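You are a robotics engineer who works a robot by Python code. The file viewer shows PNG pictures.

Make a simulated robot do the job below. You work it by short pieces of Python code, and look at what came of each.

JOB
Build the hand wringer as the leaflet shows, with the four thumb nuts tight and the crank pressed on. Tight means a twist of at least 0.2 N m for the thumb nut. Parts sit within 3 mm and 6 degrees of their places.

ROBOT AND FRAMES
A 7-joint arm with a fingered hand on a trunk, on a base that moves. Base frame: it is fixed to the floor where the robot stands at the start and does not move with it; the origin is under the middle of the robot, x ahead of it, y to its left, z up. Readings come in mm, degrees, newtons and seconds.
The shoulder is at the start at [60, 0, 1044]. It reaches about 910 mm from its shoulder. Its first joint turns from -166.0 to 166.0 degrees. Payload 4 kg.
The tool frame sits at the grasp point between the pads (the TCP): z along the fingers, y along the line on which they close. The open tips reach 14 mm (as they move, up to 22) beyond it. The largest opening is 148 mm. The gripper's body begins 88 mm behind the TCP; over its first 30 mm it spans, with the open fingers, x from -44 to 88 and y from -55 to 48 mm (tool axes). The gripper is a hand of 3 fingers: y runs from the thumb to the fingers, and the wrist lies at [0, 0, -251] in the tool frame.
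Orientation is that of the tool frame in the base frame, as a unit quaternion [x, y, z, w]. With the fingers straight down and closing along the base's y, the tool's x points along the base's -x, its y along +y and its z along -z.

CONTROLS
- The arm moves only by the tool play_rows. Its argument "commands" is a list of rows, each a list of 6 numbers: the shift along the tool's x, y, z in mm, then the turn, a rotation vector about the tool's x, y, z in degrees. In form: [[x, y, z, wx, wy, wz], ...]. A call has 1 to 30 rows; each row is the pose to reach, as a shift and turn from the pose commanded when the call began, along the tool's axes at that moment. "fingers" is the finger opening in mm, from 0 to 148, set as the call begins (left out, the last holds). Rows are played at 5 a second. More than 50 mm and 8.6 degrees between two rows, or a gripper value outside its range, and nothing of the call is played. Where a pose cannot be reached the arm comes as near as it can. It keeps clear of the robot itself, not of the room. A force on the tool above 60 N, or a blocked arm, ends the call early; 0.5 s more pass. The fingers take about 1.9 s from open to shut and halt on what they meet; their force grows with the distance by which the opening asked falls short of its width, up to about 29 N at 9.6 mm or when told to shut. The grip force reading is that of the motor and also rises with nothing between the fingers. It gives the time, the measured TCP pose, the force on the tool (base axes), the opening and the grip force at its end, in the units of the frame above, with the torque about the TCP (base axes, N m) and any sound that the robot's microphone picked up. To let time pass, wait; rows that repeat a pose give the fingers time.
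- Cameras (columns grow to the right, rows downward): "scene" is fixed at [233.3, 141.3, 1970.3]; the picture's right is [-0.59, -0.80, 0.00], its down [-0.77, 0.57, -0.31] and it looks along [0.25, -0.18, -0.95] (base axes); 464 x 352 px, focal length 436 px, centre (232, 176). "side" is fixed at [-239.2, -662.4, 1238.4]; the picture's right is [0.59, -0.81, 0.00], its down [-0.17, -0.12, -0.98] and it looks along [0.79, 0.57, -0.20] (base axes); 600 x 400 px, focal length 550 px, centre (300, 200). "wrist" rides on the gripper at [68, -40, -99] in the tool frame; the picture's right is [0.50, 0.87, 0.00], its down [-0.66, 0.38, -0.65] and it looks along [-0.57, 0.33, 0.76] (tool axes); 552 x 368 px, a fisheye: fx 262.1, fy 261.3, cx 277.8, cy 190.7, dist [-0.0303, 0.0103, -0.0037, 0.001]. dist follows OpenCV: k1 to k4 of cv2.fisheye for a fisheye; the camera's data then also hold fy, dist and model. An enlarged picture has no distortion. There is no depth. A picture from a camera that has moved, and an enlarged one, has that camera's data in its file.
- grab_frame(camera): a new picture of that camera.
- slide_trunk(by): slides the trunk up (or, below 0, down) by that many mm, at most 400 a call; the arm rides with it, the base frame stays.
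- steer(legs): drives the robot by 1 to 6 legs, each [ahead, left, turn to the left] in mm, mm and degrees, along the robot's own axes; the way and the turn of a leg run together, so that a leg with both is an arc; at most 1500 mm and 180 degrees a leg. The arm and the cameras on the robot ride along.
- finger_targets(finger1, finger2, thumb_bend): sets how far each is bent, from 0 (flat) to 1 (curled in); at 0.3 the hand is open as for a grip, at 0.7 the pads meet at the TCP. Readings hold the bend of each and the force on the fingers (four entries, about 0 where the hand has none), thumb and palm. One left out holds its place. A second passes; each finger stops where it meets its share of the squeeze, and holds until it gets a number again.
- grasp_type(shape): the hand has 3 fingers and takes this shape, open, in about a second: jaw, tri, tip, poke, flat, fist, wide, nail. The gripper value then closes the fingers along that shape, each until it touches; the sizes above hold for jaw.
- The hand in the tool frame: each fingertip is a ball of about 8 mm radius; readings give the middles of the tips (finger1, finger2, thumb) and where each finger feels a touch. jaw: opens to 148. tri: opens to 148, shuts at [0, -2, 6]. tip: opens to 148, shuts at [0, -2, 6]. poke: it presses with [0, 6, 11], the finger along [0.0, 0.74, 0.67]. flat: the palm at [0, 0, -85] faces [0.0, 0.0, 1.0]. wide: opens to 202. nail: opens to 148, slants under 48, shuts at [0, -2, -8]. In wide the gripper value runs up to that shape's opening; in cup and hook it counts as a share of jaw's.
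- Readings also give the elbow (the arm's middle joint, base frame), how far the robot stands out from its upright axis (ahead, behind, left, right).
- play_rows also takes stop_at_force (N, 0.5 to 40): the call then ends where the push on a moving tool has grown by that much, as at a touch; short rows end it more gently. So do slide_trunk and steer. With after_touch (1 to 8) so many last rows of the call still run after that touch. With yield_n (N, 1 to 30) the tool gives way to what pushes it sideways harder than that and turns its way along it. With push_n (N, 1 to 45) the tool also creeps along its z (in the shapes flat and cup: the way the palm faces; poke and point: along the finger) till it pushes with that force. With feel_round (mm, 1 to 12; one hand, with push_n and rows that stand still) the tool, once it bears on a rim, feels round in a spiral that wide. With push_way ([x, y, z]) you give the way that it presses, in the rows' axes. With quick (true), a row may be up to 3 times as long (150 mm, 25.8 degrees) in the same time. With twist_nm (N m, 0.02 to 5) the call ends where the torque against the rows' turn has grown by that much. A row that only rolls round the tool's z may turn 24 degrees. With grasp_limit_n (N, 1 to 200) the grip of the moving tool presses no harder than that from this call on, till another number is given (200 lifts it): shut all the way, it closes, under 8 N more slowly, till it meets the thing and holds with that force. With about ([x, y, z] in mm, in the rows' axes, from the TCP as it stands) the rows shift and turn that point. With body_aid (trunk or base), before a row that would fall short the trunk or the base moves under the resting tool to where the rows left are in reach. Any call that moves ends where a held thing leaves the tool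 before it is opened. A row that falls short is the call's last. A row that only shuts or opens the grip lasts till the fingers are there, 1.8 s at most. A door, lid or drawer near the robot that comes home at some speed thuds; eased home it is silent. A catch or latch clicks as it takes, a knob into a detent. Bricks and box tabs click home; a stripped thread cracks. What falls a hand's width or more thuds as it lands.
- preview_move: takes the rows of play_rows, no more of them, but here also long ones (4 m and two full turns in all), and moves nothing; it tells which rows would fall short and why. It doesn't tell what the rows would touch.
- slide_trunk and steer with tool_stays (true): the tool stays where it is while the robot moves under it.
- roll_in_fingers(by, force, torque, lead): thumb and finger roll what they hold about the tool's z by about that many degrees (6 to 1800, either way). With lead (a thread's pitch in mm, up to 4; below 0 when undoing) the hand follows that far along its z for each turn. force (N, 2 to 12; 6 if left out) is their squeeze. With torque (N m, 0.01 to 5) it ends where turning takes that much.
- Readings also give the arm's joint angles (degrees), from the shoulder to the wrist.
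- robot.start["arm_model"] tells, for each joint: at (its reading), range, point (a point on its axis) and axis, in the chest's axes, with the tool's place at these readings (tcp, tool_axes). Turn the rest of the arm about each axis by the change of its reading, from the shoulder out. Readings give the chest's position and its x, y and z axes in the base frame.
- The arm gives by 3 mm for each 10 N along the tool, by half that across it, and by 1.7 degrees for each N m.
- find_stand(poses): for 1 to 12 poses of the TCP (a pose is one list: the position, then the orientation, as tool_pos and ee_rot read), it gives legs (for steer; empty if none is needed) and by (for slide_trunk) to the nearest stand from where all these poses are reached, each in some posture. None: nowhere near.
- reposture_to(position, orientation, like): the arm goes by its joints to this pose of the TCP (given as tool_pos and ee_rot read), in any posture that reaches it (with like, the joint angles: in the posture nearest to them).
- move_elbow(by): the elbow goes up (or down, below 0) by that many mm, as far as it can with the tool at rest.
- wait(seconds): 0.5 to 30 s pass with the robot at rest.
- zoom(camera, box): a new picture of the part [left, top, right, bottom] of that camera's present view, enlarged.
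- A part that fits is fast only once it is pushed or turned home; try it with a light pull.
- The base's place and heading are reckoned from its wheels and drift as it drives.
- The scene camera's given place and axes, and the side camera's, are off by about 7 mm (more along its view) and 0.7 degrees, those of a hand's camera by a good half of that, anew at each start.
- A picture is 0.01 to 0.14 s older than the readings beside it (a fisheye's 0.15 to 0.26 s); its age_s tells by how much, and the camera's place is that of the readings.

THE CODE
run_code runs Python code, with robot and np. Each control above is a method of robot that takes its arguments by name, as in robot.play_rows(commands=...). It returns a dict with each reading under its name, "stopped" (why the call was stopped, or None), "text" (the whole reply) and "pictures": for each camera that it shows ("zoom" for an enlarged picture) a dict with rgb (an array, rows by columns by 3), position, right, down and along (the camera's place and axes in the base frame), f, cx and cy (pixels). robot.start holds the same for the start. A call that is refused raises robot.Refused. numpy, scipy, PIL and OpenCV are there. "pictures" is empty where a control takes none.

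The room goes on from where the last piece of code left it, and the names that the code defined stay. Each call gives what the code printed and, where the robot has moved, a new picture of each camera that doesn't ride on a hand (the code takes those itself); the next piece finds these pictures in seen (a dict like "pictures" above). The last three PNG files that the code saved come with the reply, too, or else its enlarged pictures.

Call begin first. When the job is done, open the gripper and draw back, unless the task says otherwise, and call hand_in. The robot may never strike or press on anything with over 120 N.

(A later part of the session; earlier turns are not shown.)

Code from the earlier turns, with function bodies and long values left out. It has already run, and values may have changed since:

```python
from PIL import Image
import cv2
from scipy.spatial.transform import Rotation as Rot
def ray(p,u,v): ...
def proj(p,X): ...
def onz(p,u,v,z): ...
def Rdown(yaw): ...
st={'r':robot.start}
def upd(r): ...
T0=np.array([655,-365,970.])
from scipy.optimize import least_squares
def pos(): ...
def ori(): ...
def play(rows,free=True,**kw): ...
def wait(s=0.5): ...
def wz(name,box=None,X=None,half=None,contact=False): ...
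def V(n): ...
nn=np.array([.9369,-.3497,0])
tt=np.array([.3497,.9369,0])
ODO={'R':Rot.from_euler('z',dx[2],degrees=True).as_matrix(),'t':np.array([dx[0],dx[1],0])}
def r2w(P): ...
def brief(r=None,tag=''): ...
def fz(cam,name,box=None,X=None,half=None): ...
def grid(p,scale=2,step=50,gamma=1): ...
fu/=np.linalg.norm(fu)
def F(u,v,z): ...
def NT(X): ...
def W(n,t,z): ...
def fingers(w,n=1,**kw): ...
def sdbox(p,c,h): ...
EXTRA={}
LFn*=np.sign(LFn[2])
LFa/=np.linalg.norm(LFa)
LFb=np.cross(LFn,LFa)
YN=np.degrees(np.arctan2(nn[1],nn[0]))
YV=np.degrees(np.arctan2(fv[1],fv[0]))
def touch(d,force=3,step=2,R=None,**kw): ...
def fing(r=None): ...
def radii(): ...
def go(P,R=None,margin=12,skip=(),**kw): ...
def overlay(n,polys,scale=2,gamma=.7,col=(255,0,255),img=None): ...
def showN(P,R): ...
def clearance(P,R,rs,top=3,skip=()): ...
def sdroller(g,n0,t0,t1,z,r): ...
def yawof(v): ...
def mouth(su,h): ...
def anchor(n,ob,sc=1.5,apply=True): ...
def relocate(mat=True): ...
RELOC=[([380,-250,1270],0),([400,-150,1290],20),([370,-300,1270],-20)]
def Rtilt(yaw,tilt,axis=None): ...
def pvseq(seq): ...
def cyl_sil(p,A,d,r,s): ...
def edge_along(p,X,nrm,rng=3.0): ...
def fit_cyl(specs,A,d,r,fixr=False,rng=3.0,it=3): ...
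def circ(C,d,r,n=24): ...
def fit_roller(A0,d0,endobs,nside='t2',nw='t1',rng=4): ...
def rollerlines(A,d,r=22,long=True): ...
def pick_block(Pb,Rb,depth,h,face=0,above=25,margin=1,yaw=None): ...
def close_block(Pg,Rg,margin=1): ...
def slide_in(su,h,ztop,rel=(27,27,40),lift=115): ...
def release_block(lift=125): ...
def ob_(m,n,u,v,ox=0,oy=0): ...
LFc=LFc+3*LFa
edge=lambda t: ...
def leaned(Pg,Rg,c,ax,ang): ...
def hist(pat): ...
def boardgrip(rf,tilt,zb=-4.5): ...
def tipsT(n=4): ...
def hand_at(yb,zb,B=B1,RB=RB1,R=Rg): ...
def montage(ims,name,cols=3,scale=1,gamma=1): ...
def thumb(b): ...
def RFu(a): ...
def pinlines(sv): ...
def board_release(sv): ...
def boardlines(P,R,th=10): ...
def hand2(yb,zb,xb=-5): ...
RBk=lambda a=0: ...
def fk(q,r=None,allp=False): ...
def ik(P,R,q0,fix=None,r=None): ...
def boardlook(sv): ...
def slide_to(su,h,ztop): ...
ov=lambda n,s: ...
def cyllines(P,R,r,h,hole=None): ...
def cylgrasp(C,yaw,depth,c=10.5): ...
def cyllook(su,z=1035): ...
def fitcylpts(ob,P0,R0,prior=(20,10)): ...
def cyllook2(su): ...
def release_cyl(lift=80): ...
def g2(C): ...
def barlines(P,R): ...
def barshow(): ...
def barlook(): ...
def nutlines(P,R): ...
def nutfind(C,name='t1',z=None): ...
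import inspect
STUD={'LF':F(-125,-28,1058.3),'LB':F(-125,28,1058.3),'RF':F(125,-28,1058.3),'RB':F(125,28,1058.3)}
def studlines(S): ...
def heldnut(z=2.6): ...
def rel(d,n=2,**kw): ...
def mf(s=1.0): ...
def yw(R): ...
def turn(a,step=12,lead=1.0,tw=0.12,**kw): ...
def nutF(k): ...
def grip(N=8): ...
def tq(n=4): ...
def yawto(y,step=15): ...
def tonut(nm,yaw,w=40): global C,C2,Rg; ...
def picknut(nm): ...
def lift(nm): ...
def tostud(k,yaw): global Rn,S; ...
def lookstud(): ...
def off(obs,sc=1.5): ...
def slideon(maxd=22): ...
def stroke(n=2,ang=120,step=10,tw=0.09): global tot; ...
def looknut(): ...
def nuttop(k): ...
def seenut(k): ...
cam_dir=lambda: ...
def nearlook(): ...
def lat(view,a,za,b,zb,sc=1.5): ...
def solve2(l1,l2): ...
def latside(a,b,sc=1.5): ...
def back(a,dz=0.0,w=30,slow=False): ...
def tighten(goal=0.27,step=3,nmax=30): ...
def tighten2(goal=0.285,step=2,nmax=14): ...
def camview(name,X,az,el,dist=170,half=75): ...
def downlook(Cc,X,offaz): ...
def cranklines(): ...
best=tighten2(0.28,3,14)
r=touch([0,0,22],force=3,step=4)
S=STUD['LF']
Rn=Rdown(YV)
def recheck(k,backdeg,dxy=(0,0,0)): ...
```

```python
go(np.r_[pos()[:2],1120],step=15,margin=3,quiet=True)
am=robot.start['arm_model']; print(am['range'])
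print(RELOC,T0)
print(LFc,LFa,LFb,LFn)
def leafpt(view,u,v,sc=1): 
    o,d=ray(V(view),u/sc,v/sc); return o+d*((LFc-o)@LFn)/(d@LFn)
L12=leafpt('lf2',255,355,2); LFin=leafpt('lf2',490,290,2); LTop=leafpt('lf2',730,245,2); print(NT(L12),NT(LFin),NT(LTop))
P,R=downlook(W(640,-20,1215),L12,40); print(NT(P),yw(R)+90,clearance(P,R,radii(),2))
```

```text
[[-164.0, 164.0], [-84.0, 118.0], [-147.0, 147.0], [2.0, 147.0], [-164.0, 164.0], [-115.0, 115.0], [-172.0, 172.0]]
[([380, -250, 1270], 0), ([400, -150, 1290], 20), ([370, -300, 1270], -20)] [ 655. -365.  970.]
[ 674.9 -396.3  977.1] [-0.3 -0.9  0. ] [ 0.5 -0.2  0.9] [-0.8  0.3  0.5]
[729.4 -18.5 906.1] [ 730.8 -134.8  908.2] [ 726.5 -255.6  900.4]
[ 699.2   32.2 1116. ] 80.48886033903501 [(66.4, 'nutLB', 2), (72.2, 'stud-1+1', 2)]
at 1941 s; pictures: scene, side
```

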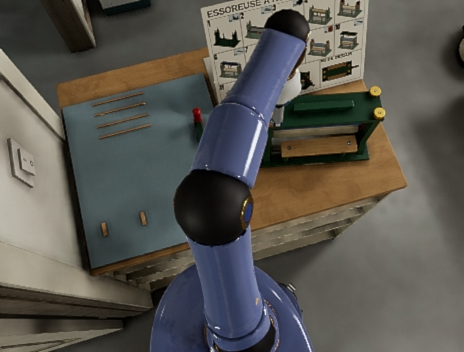

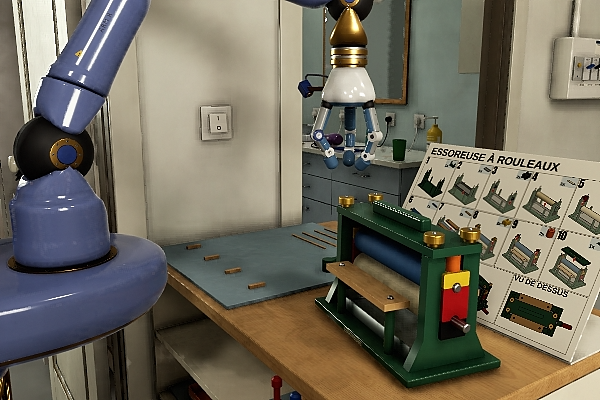

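```python
P,R=downlook(W(590,110,1130),W(730,-60,906),0); print(NT(P),yw(R)+90,clearance(P,R,radii(),2))
P,R=downlook(W(600,130,1100),L12,38); print(NT(P),yw(R)+90,clearance(P,R,radii(),2))
go(np.r_[P[:2],1120],R,step=25,astep=8,quiet=True); go(P,step=20,hold=2,quiet=True); wait()
wz('l12',X=L12,half=34); wz('lfin',X=LFin,half=34)
montage([grid(V('l12'),1.6,gamma=.7)[::-1,::-1],grid(V('lfin'),1.6,gamma=.7)[::-1,::-1]],'a.png',cols=2)
fz('side','d1',X=F(155,0,945),half=22); fz('scene','s1',X=F(155,0,945),half=25)
montage([grid(V('d1'),1.5,gamma=.7),grid(V('s1'),1.7,gamma=.7)],'b.png',cols=2)
```

```text
[ 640.7   49.5 1031. ] -10.99574036070544 [(13.2, 'barF', 21), (15.2, 'nutLF', 21)]
[ 677.6  115.7 1001. ] 28.59585036241318 [(49.8, 'crank', 2), (52.3, 'barF', 20)]
at 1945 s; pictures: scene, side, a.png, b.png
```

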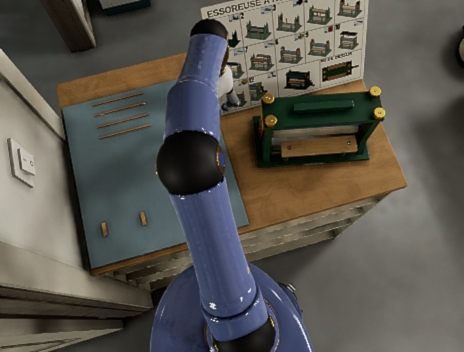

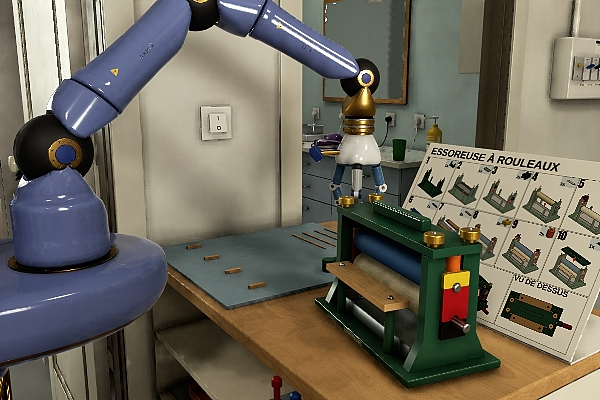

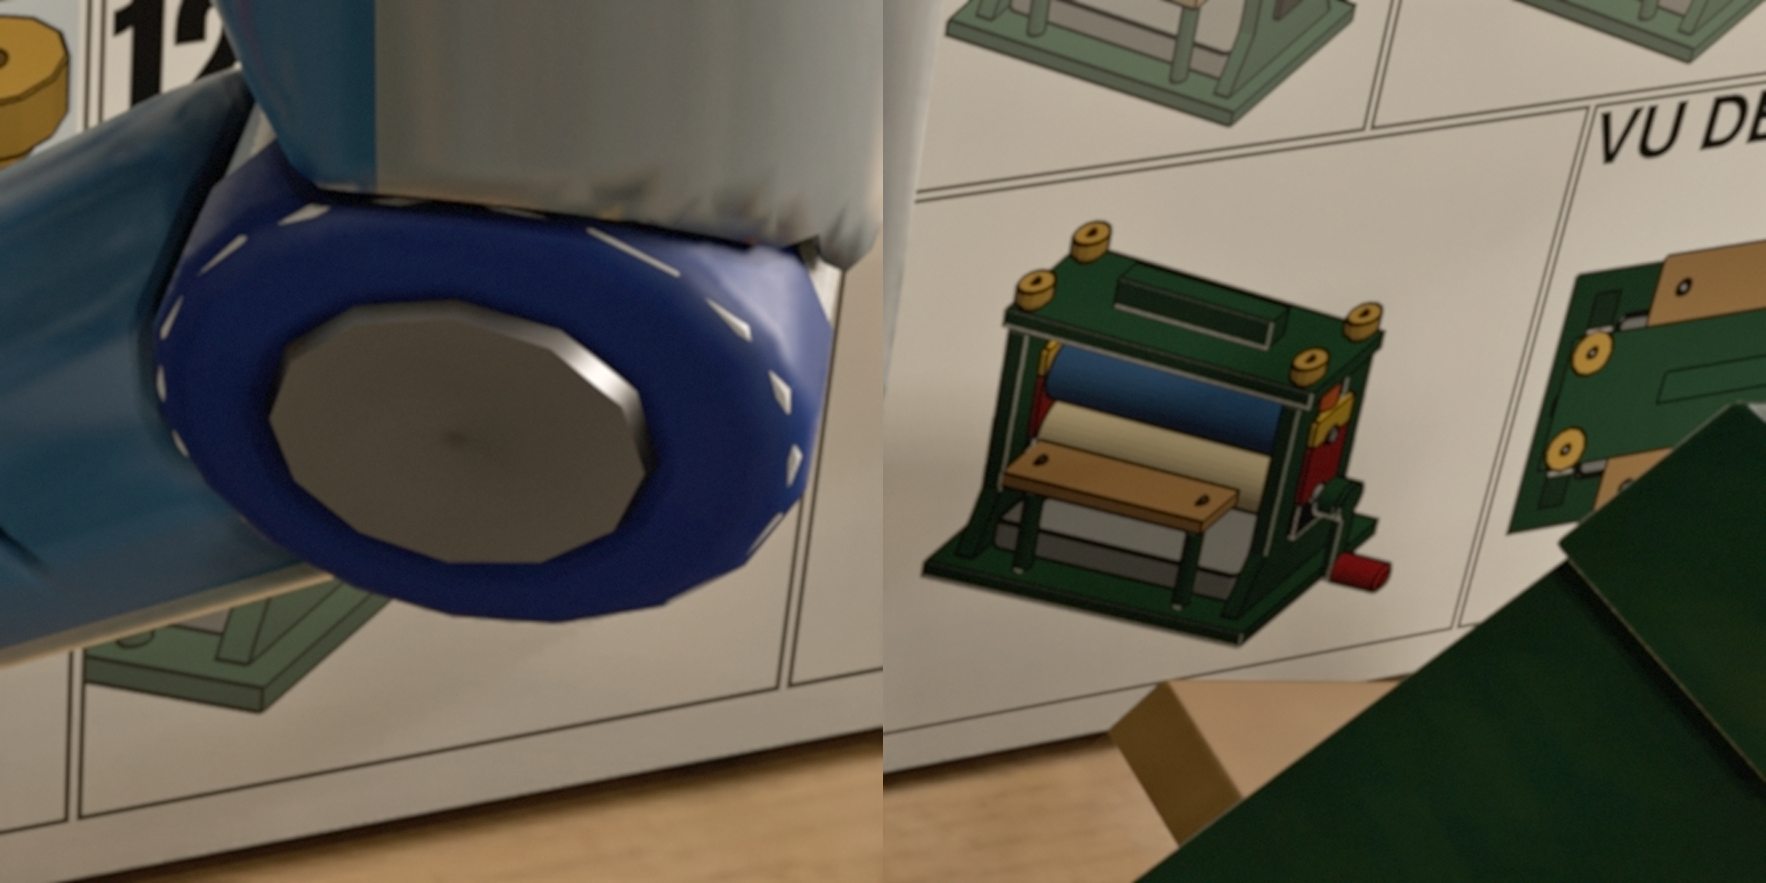

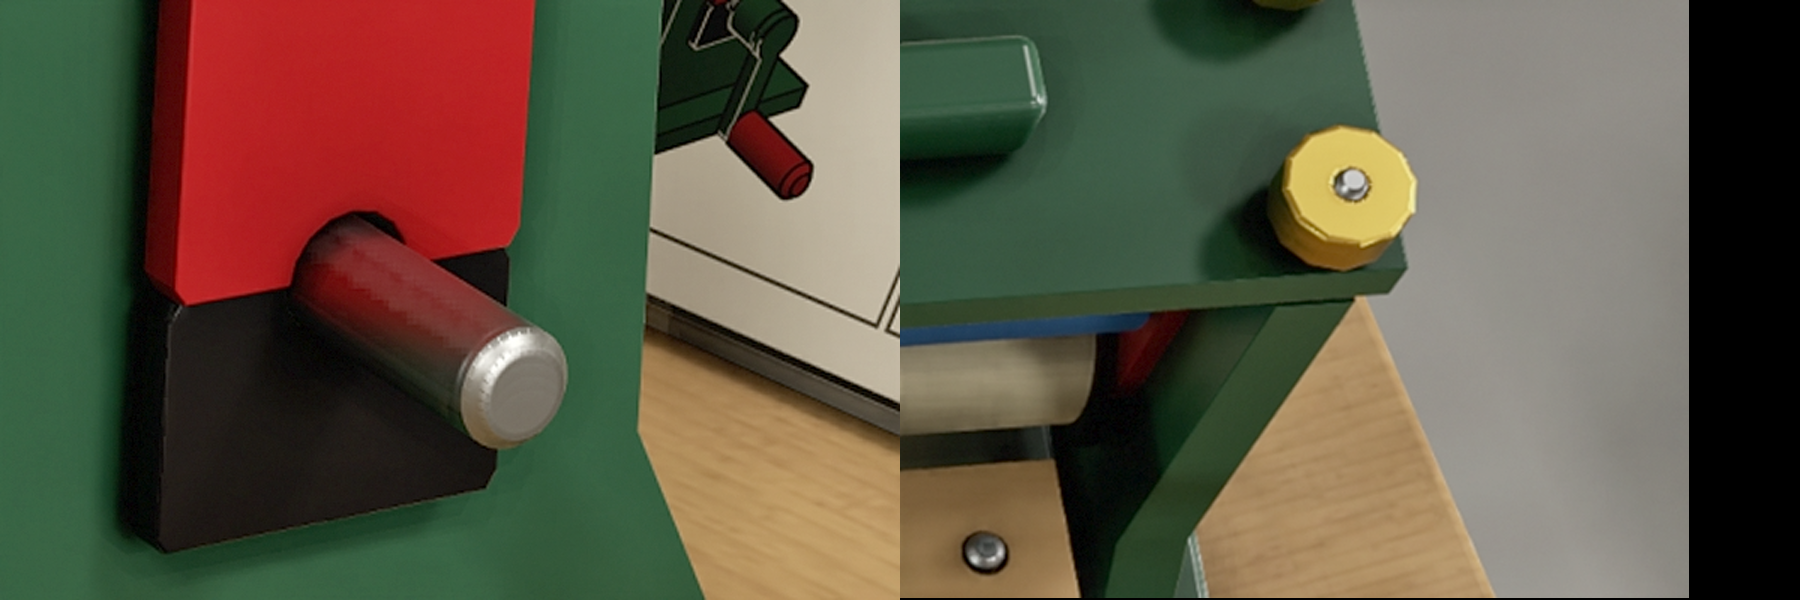

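```python
def rectify(view,Cc,w,h,k=8):
    a=LFa/np.linalg.norm(LFa); b=LFb/np.linalg.norm(LFb)
    xs=(np.arange(int(w*k))+.5)/k-w/2; ys=h/2-(np.arange(int(h*k))+.5)/k
    X=Cc+xs[None,:,None]*a+ys[:,None,None]*b; uv=proj(V(view),X.reshape(-1,3)).reshape(len(ys),len(xs),2).astype(np.float32)-.5
    return cv2.remap(V(view)['rgb'],uv[...,0],uv[...,1],cv2.INTER_CUBIC)
fz('side','d2',X=LTop,half=33); fz('scene','s2',X=LTop,half=29); fz('scene','s3',X=L12,half=29)
i1=rectify('d2',LTop,120,70,10); i2=rectify('s2',LTop,120,70,10)
Image.fromarray(grid(np.vstack([i1,i2]),1,gamma=.6)).save('a.png')
go(pos()+[0,0,0],Rdown(-8),astep=8,quiet=True,margin=15); wait(); wz('l12',X=L12,half=34)
Image.fromarray(grid(rectify('l12',L12,90,90,9),1,gamma=.6)).save('b.png')
```

```text
at 1947 s; pictures: scene, side, a.png, b.png
```

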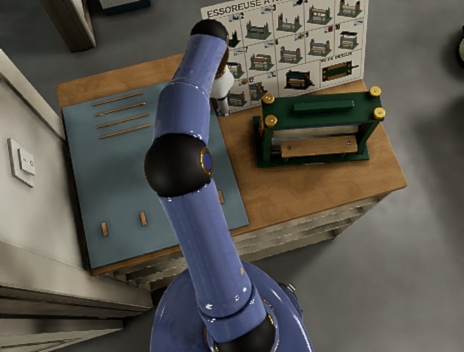

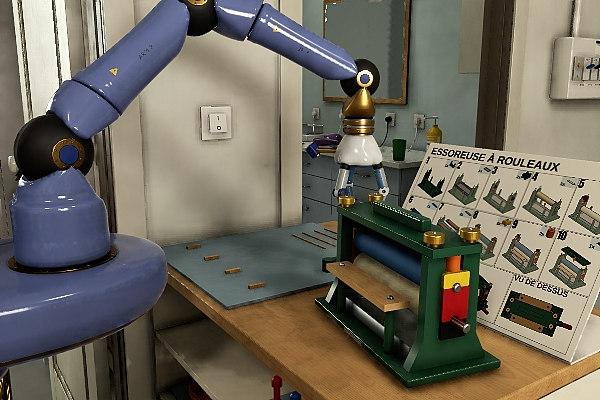

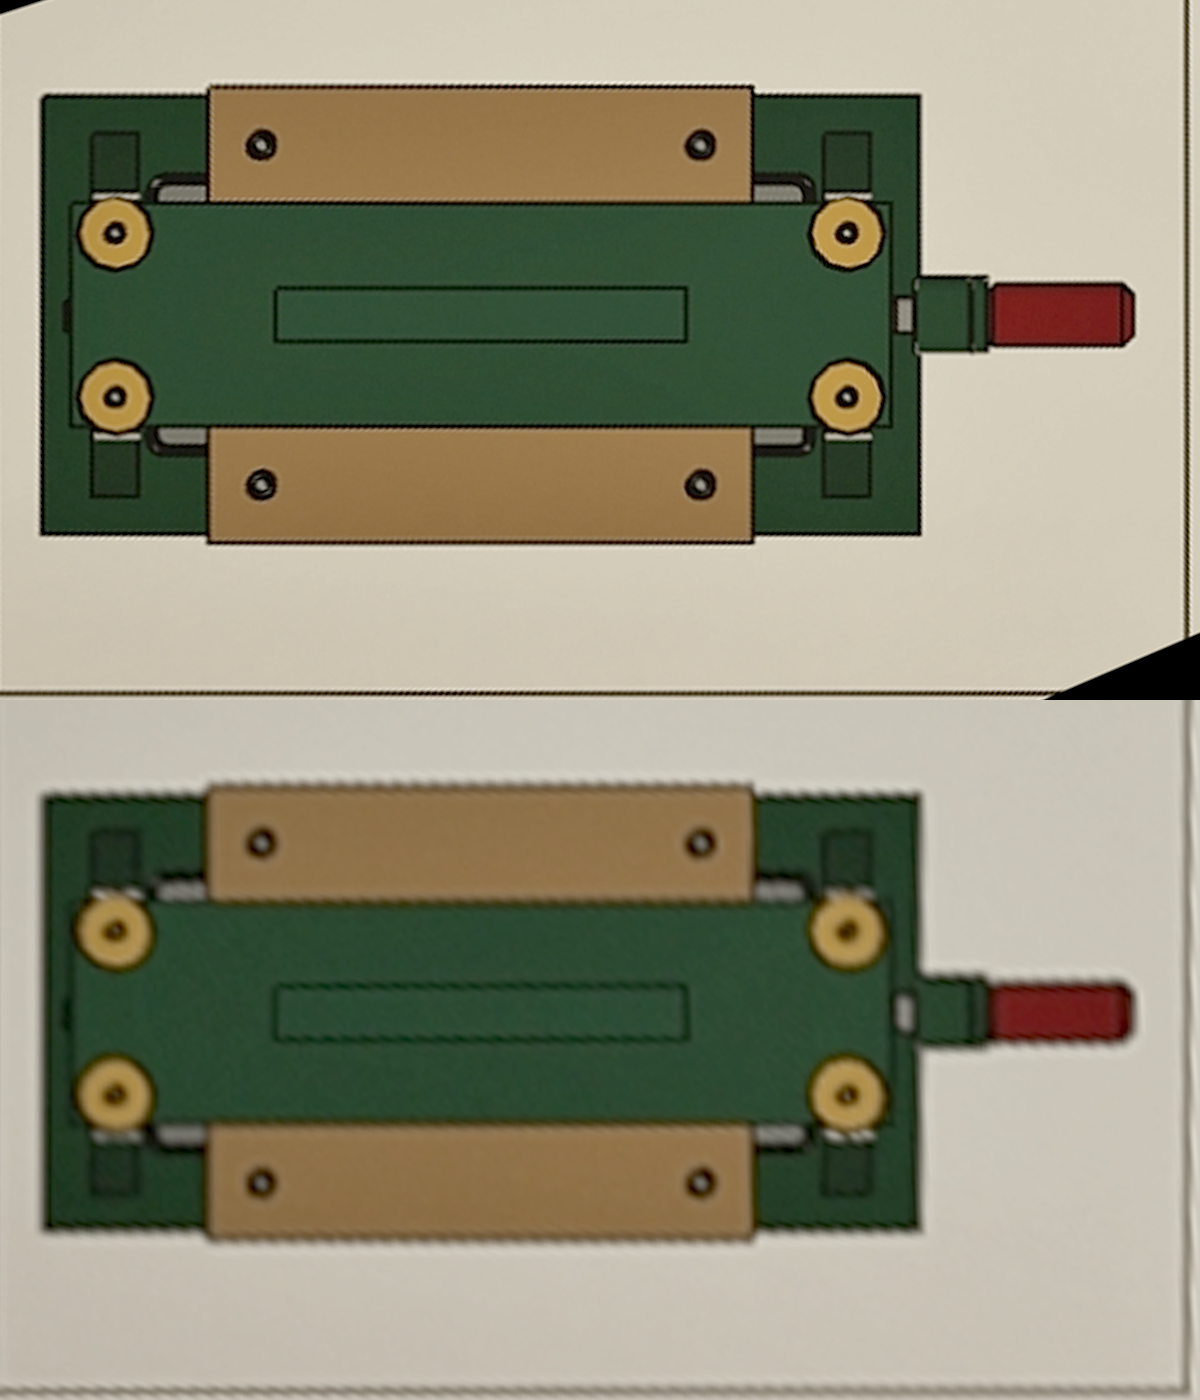

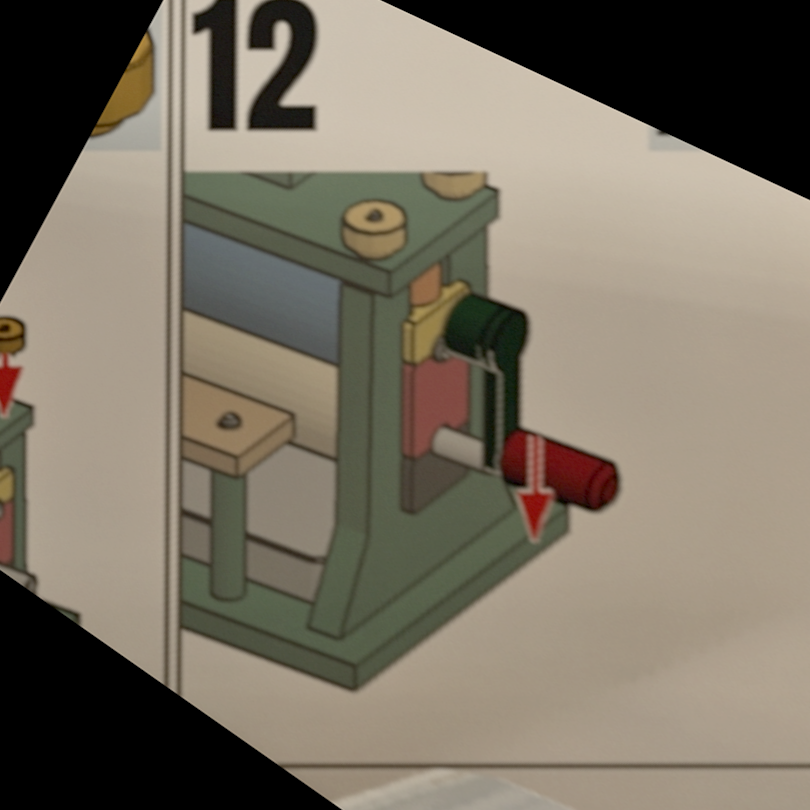

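```python
Z=np.array([0,0,1.])
def Rcr(roll=0):
    """tool z = -fu; roll 0: tool y down"""
    y=-Z; z=-fu; R=np.c_[np.cross(y,z),y,z]; return R@Rot.from_euler('z',roll,degrees=True).as_matrix()
lim=np.array(am['range'])
def ikall(P,R,shift=np.zeros(3),n=30,seed=0):
    rng=np.random.default_rng(seed); out=[]
    for k in range(n):
        q0=np.array([rng.uniform(-60,90),rng.uniform(0,80),rng.uniform(-70,70),rng.uniform(50,130),rng.uniform(-150,150),rng.uniform(-90,90),rng.uniform(-150,150)])
        def f(q):
            p,Q=fk(q); return np.concatenate([(p+shift-P),np.degrees(Rot.from_matrix(Q.T@R).as_rotvec())*3,[q[2]*.003]])
        s=least_squares(f,q0,bounds=(lim[:,0],lim[:,1]),max_nfev=40)
        if np.abs(s.fun[:6]).max()<.5 and not any(np.abs(s.x-o).max()<8 for o in out): out.append(s.x)
    return out
print(NT(F(170,0,940)),NT(F(421,0,940)))
for dt in (-400,-550,-700):
    for dz in (0,-100):
        sols=ikall(F(175,0,940.5),Rcr(0),tt*dt+Z*dz,n=8)
        for q in sols[:3]:
            pts=fk(q,allp=True)[2]; print(dt,dz,q.round(0),'elbow',NT(pts[3]+tt*dt+Z*dz).round(0))
```

```text
[ 538.8 -283.6  940. ] [ 488.4 -529.4  940. ]
-400 0 [ 45.  68.  -0.  92.  58. 101.  17.] elbow [ 385. -431. 1232.]
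-400 0 [  71.   76.   35.   92. -147.  -82. -144.] elbow [ 284. -509. 1193.]
-400 0 [  55.   70.   14.   92. -131.  -93. -157.] elbow [ 346. -466. 1226.]
-400 -100 [ 45.  54.  -0.  99.  60. 104.  23.] elbow [ 361. -407. 1212.]
-400 -100 [  63.   57.   24.   99. -132.  -92. -148.] elbow [ 303. -460. 1198.]
-400 -100 [ -94.  -76. -121.   99.   21.   75.   57.] elbow [ 208. -528. 1107.]
-550 0 [ 29.  63.   0. 112.  73.  91.   5.] elbow [ 432. -503. 1260.]
-550 0 [  69.   79.   44.  112. -143.  -56. -150.] elbow [ 299. -654. 1177.]
-550 0 [  48.   67.   21.  112. -120.  -75. -168.] elbow [ 380. -581. 1244.]
-550 -100 [ 25.  47.  -5. 120.  75.  97.  12.] elbow [ 398. -467. 1246.]
-550 -100 [  81.   79.   64.  120. -155.  -49. -128.] elbow [ 237. -675. 1093.]
-550 -100 [  57.   53.   33.  120. -121.  -73. -158.] elbow [ 326. -581. 1219.]
-700 0 [  9.  62.   3. 121.  94.  88.  -3.] elbow [ 466. -546. 1265.]
-700 0 [  64.   99.   59.  121. -151.  -26. -147.] elbow [ 326. -784. 1073.]
-700 0 [  53.   84.   47.  121. -119.  -40. -172.] elbow [ 379. -753. 1155.]
-700 -100 [  6.  44.   0. 129.  96.  89.   7.] elbow [ 414. -527. 1257.]
-700 -100 [  64.   83.   67.  129. -131.  -26. -151.] elbow [ 330. -788. 1069.]
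-700 -100 [  49.   60.   48.  129. -103.  -51. -171.] elbow [ 374. -712. 1188.]
at 1947 s; pictures: none, as the robot has not moved
```

```python
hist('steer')
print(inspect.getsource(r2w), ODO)
fz('scene','s1',box=[0,0,464,352])
def foot(n,t,z): return [W(n+a,t+b,z) for a,b in ((262,273+38),(262,-273),(-342,-273),(-342,311),(262,311))]
Image.fromarray(overlay('s1',[foot(53,-280,0),foot(53,-280,300),foot(93,200,0)],scale=2,gamma=.6)).save('a.png')
```

```text
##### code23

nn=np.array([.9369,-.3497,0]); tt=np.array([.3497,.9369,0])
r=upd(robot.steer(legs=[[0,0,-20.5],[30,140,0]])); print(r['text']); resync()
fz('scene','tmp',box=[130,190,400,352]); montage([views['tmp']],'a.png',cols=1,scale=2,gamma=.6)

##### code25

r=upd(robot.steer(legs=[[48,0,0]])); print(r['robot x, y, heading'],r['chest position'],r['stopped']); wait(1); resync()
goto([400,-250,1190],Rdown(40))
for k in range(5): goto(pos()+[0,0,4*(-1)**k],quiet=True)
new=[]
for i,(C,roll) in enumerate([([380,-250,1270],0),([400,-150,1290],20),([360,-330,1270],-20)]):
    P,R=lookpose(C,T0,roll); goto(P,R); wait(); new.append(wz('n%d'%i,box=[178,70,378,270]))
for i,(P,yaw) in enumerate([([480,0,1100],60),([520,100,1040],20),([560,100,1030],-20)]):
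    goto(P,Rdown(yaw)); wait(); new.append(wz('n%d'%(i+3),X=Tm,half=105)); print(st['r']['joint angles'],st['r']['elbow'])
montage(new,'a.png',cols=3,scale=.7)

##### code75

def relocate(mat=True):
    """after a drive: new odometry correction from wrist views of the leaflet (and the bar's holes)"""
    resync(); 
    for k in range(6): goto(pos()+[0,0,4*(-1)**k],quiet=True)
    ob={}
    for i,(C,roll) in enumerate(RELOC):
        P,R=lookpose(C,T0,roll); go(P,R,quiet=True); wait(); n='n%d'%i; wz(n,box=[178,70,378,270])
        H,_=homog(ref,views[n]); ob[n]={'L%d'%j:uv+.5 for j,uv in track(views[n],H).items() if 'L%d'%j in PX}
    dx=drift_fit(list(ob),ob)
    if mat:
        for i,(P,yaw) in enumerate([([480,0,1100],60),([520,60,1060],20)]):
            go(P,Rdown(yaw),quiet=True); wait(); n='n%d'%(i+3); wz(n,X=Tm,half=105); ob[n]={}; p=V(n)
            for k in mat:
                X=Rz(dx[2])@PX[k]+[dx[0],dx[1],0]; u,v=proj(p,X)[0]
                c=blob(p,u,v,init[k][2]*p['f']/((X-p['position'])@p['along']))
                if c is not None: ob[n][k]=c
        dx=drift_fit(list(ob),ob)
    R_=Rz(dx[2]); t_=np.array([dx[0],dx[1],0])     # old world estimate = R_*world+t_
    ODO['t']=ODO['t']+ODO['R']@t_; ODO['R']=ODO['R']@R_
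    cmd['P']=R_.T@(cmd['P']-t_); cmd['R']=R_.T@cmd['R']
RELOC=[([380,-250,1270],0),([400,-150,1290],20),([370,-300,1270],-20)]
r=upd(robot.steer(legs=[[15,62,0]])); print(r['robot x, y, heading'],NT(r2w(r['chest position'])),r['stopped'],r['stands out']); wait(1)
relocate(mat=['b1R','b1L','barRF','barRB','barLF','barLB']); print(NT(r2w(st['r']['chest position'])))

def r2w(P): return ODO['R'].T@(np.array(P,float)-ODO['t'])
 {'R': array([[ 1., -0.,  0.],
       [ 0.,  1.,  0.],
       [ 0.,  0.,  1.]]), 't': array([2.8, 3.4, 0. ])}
at 1947 s; pictures: a.png
```

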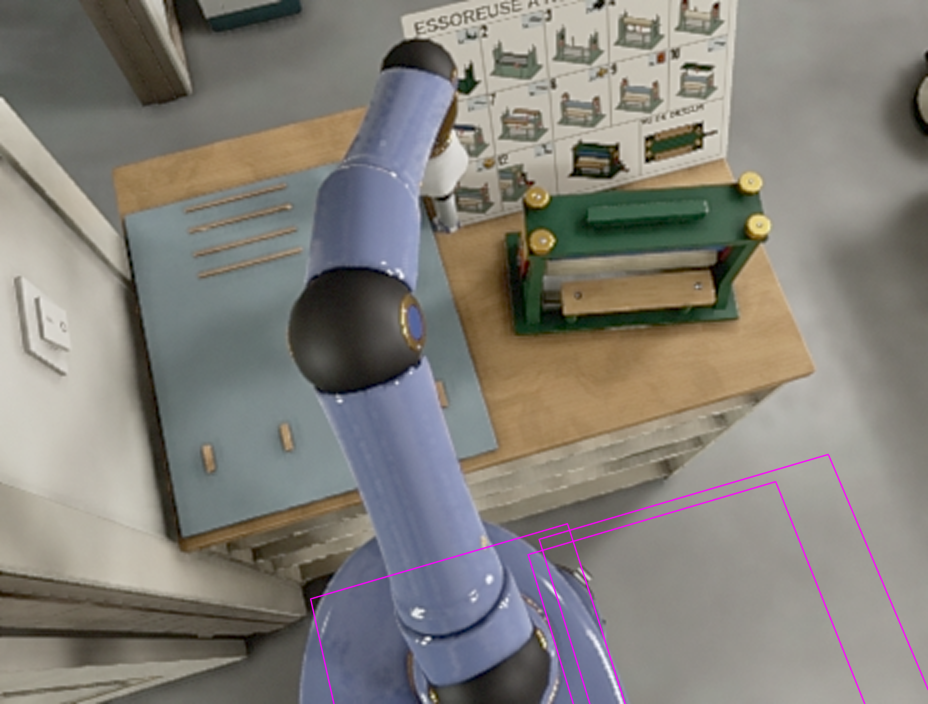

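```python
go(np.r_[pos()[:2],1150],step=30,quiet=True)
go(W(400,-60,1150),Rdown(-20),step=35,astep=8,quiet=True); go(W(280,-280,1150),Rdown(-60),step=35,astep=8,quiet=True); wait(); print(st['r']['joint angles'])
p=robot.grab_frame(camera='wrist')['pictures']['wrist']; i1=p['rgb']
wz('fl',box=[76,0,476,368])
go(pos(),Rdown(-110),astep=8,quiet=True); wait(); i2=robot.grab_frame(camera='wrist')['pictures']['wrist']['rgb']; wz('fl2',box=[76,0,476,368])
def foot2(n,t,z):
    c=np.array([W(n+a,t+b,z) for a,b in ((262,311),(262,-273),(-342,-273),(-342,311),(262,311))]); return c
montage([grid(i1,1.5,gamma=.7),grid(i2,1.5,gamma=.7),overlay('fl',[foot2(53,-280,0)],scale=1.4),overlay('fl2',[foot2(53,-280,0)],scale=1.4)],'a.png',cols=2)
```

```text
[39.9, 34.4, -56.9, 77.2, 28.6, 83.2, -55.8]
at 1956 s; pictures: scene, side, a.png
```

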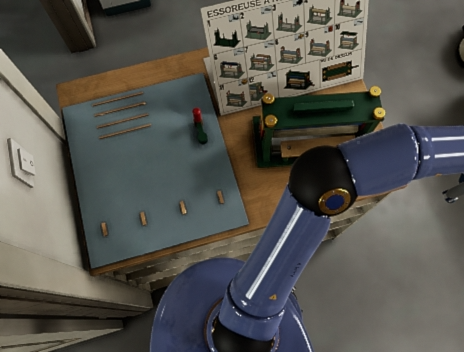

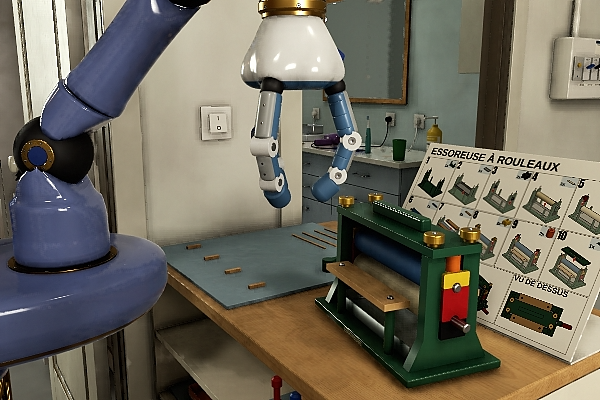

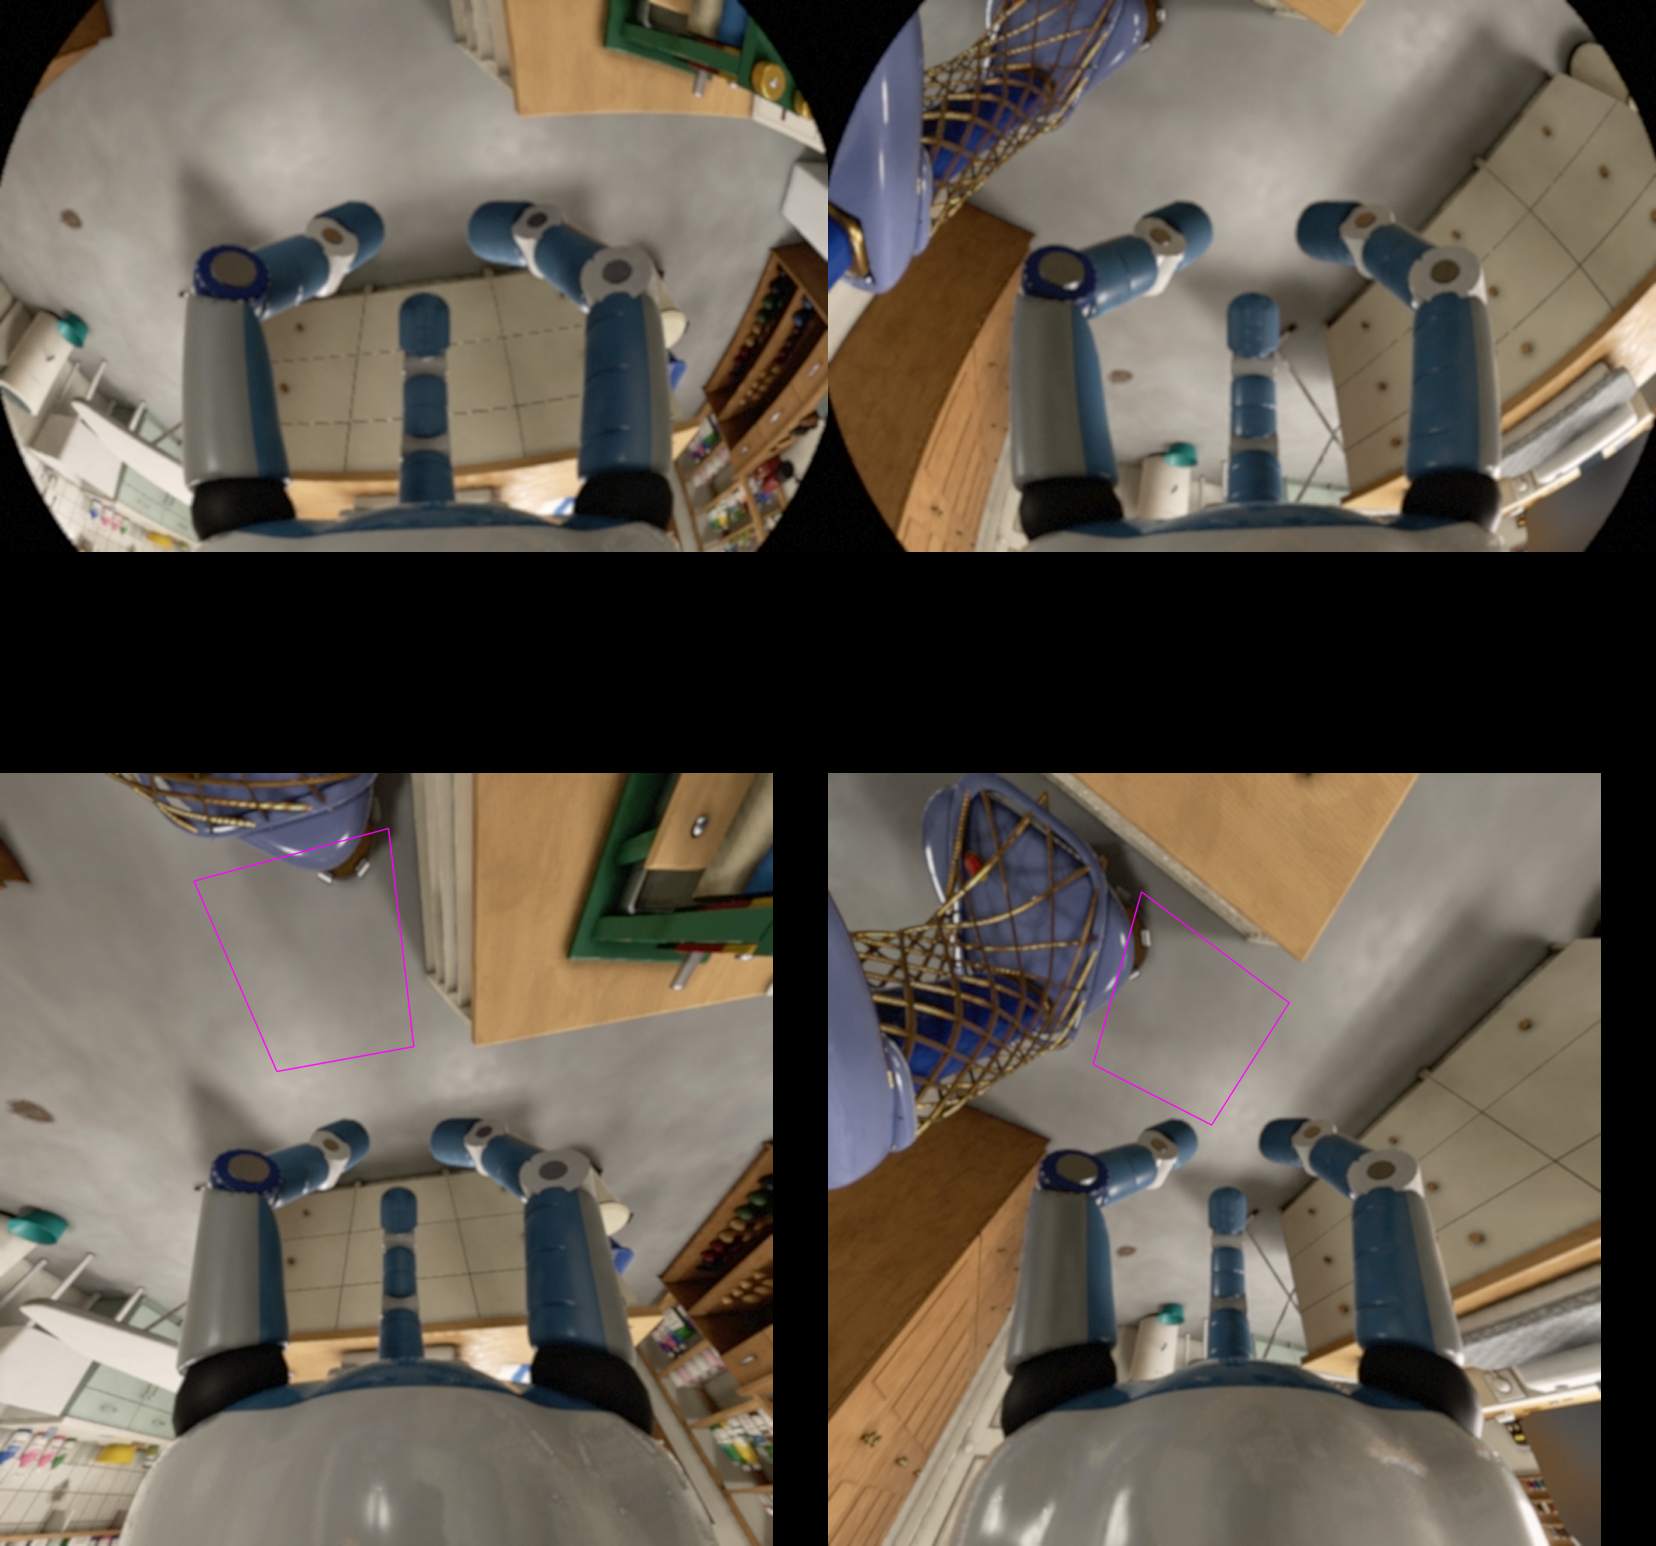

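```python
for nm,(u,v),z in (('cab',(1425,1075),0),('cab',(1550,945),0),('cab',(1283,1210),0),('cupb',(1048,1142),0),('cupb',(960,1107),0),('tab corner',(1302,960),864),('tab right',(1417,776),864),('cabtop',(1303,1360),900),('cabtop',(1598,1230),900)):
    print(nm,NT(onz(V('fl2'),(u-828)/1.4,(v-773)/1.4,z)).round(0))
print(NT(onz(V('fl'),475/1.4,(1043-773)/1.4,864)), st['r']['stands out'])
```

```text
cab [  403. -1245.     0.]
cab [  893. -1210.     0.]
cab [ -596. -1246.     0.]
cupb [-808.  136.    0.]
cupb [-810.  530.    0.]
tab corner [ 377. -320.  864.]
tab right [ 515. -322.  864.]
cabtop [ -502. -1076.   900.]
cabtop [  346. -1079.   900.]
[ 374.8 -317.4  864. ] [298.0, 342.0, 311.0, 528.0]
at 1956 s; pictures: none, as the robot has not moved
```

```python
go(W(400,-60,1150),Rdown(-40),step=35,astep=8,quiet=True)
Hc=W(645.5,162.4,892); Rg=Rdown(YN)
go(np.r_[Hc[:2],1120],Rg,step=35,astep=8,quiet=True); print(st['r']['joint angles'])
r=upd(robot.move_elbow(by=50)); print(r['joint angles'])
fingers(40,n=3)
print(clearance(Hc-[0,0,5],Rg,[28]*3,3),clearance(Hc-[0,0,5],Rg,[21.5]*3,3))
go(Hc+[0,0,70],Rg,step=25,quiet=True); go(Hc+[0,0,25],Rg,step=8,hold=3,margin=5); wait()
wz('t1',X=Hc+nn*10,half=75); Image.fromarray(overlay('t1',cranklines()+[[Hc]],scale=1.5)).save('a.png')
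```

```text
[-28.6, 31.9, -49.1, 83.0, 24.4, 76.3, -21.9]
[-10.4, 25.7, -20.6, 83.0, 9.3, 73.0, -11.4]
[(5.0, 'mat', 2), (7.0, 'crank', 22), (47.0, 'leaflet', 11)] [(0.5, 'crank', 22), (5.0, 'mat', 2), (51.2, 'leaflet', 11)]
 t 1966.3 pos [661.6 -74.2 917.8] F [-0.3 -0.9  0. ] T [-0.02, -0.03, 0.03] w 41.1 gf 0.1 elb_nt 401 225 stop None
at 1967 s; pictures: scene, side, a.png
```

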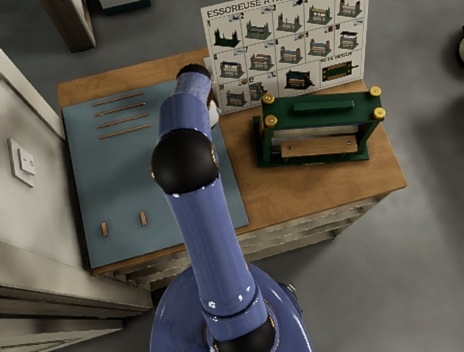

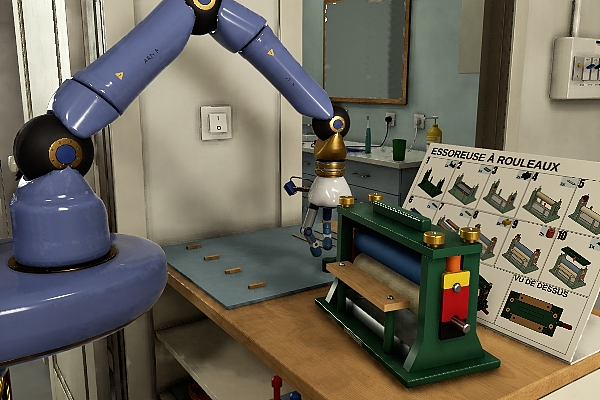

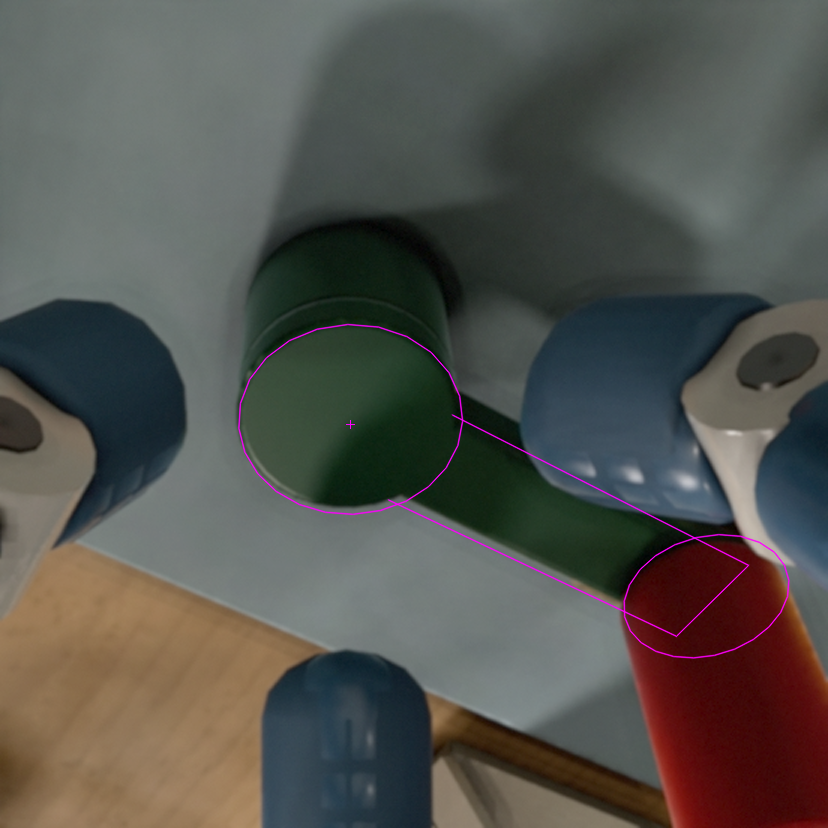

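```python
r=go(Hc-[0,0,4.5],Rg,step=3,margin=1,stop_at_force=2.5,free=False,hold=2); fing(); assert not r['stopped']
r=fingers(30,n=2); r=fingers(0,n=7,grasp_limit_n=12); fing(); brief()
wz('t1',X=Hc+nn*10,half=75); Image.fromarray(overlay('t1',cranklines()+[[Hc]],scale=1.5)).save('a.png')
fz('side','d1',X=Hc+[0,0,10],half=30); Image.fromarray(overlay('d1',cranklines(),scale=1.5)).save('b.png')
```

```text
t 1969.4 pos [663.  -74.4 888.5] F [-0.5  0.2  0. ] T [0.0, 0.0, 0.0] w 41.1 gf 0.1 elb_nt 413 222 stop None 
   w 41.1 gf 0.1 ff [0.1, 0.0, 0.1, 0.1, 0.0, 0.1] tips [[24.0, 13.6, 5.6], [-24.5, 14.3, 6.4], [-0.6, -27.9, 6.3]] touch None F [-0.08, -0.11, -0.07]
   w 20.9 gf 8.5 ff [8.2, 7.2, 0.0, 0.1, 8.4, 0.0] tips [[15.7, 10.4, 4.9], [-16.2, 10.1, 6.3], [0.1, -17.9, 6.2]] touch [[11.3, 7.3, 5.5], [-10.8, 7.2, 5.8], [0.8, -11.8, 6.0]] F [-0.05, 0.01, 0.04]
 t 1972.5 pos [663.  -74.4 888.5] F [0.6 0.3 0.6] T [0.03, -0.04, 0.01] w 20.9 gf 8.5 elb_nt 413 222 stop None
at 1973 s; pictures: scene, side, a.png, b.png
```

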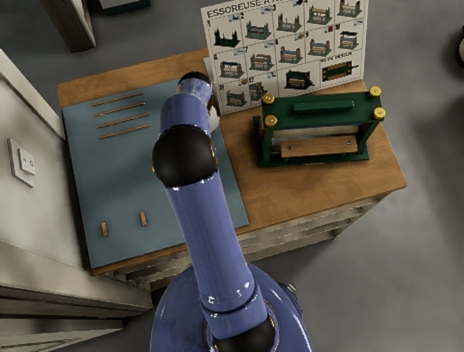

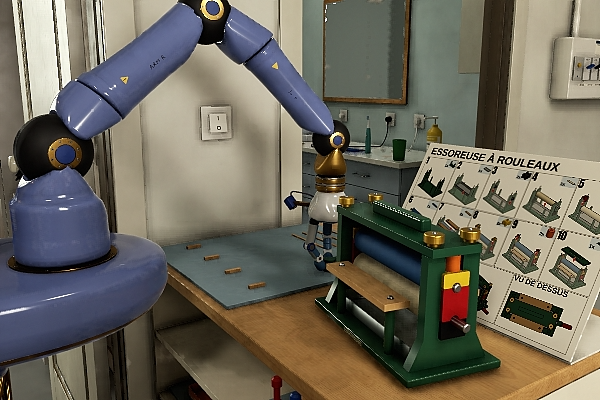

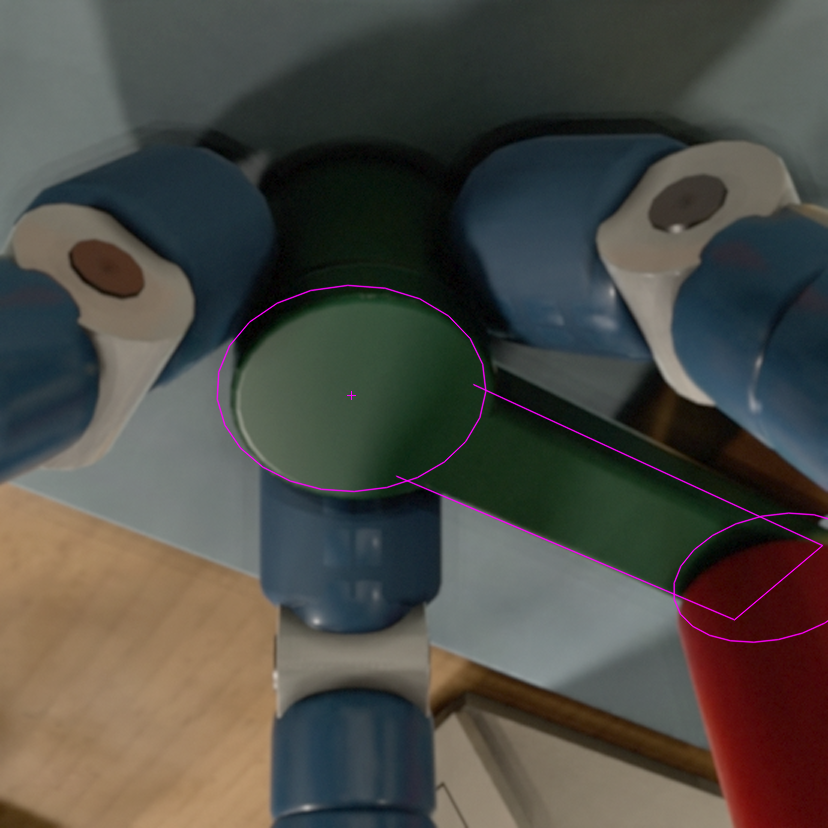

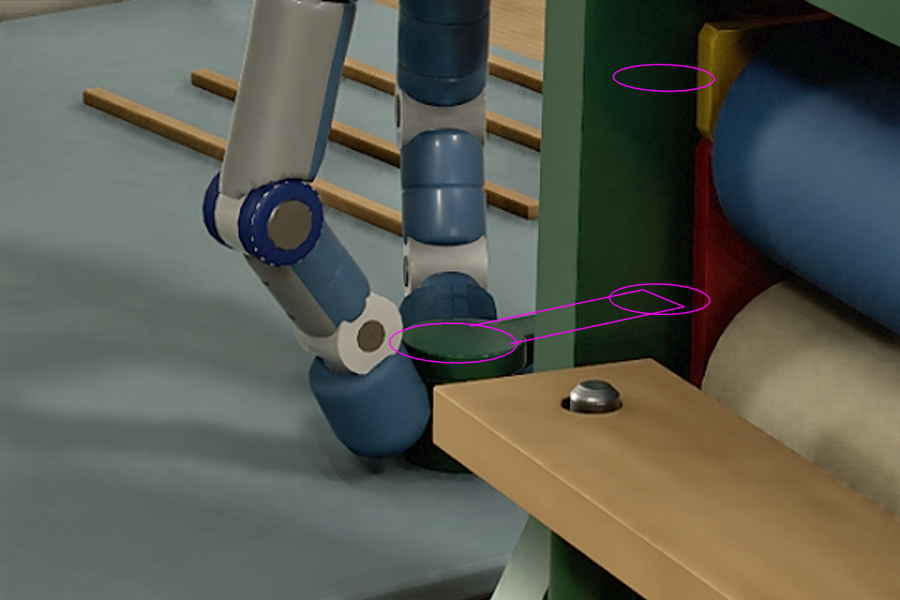

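```python
r=fingers(0,n=5,grasp_limit_n=16); fing()
EXTRA.pop('crank'); EXTRA['cradle']=lambda f,g: sdbox(g,[692,162.4,879],[10,16,11])
r=touch([0,0,15],force=5,step=1.5); print(mf()); fing()
def cranklT(zb=-4.5,dx=0,dy=0,P=None,R=None):
    P=pos() if P is None else P; R=ori() if R is None else R
    T=lambda x,y,z: P+R@np.array([x+dx,y+dy,z+zb]); a=R[:,2]
    return [circ(T(0,0,0),a,12.7),circ(T(0,0,24),a,12.7),circ(T(0,53.5,0),a,10.5),circ(T(0,53.5,-46),a,10.5),[T(7,10,0),T(7,53,0),T(-7,53,0),T(-7,10,0)],[T(0,0,0)]]
wz('t1',X=pos()+nn*15,half=85); Image.fromarray(overlay('t1',cranklT(),scale=1.5)).save('a.png')
```

```text
w 20.9 gf 10.5 ff [10.6, 9.2, 0.0, 0.0, 10.4, 0.0] tips [[15.7, 10.4, 4.9], [-16.2, 10.1, 6.3], [0.1, -17.9, 6.2]] touch [[10.8, 8.5, 5.9], [-10.8, 7.2, 5.9], [1.5, -12.3, 6.2]] F [0.04, 0.11, -0.2]
 t 1976.0 pos [662.6 -73.4 902.6] F [ 0.4 -0.4 -1.2] T [0.0, 0.02, 0.04] w 21.1 gf 16.4 elb_nt 407 225 stop None 
[-0.1  0.1 -0.7]
   w 21.1 gf 16.0 ff [14.7, 13.9, 0.0, 0.0, 14.8, 0.0] tips [[16.0, 9.1, 5.6], [-15.6, 10.1, 4.6], [-0.2, -17.3, 5.8]] touch [[12.1, 7.3, 6.3], [-11.4, 5.9, 5.3], [1.2, -11.5, 5.8]] F [-0.05, 0.05, -0.74]
at 1977 s; pictures: scene, side, a.png
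```

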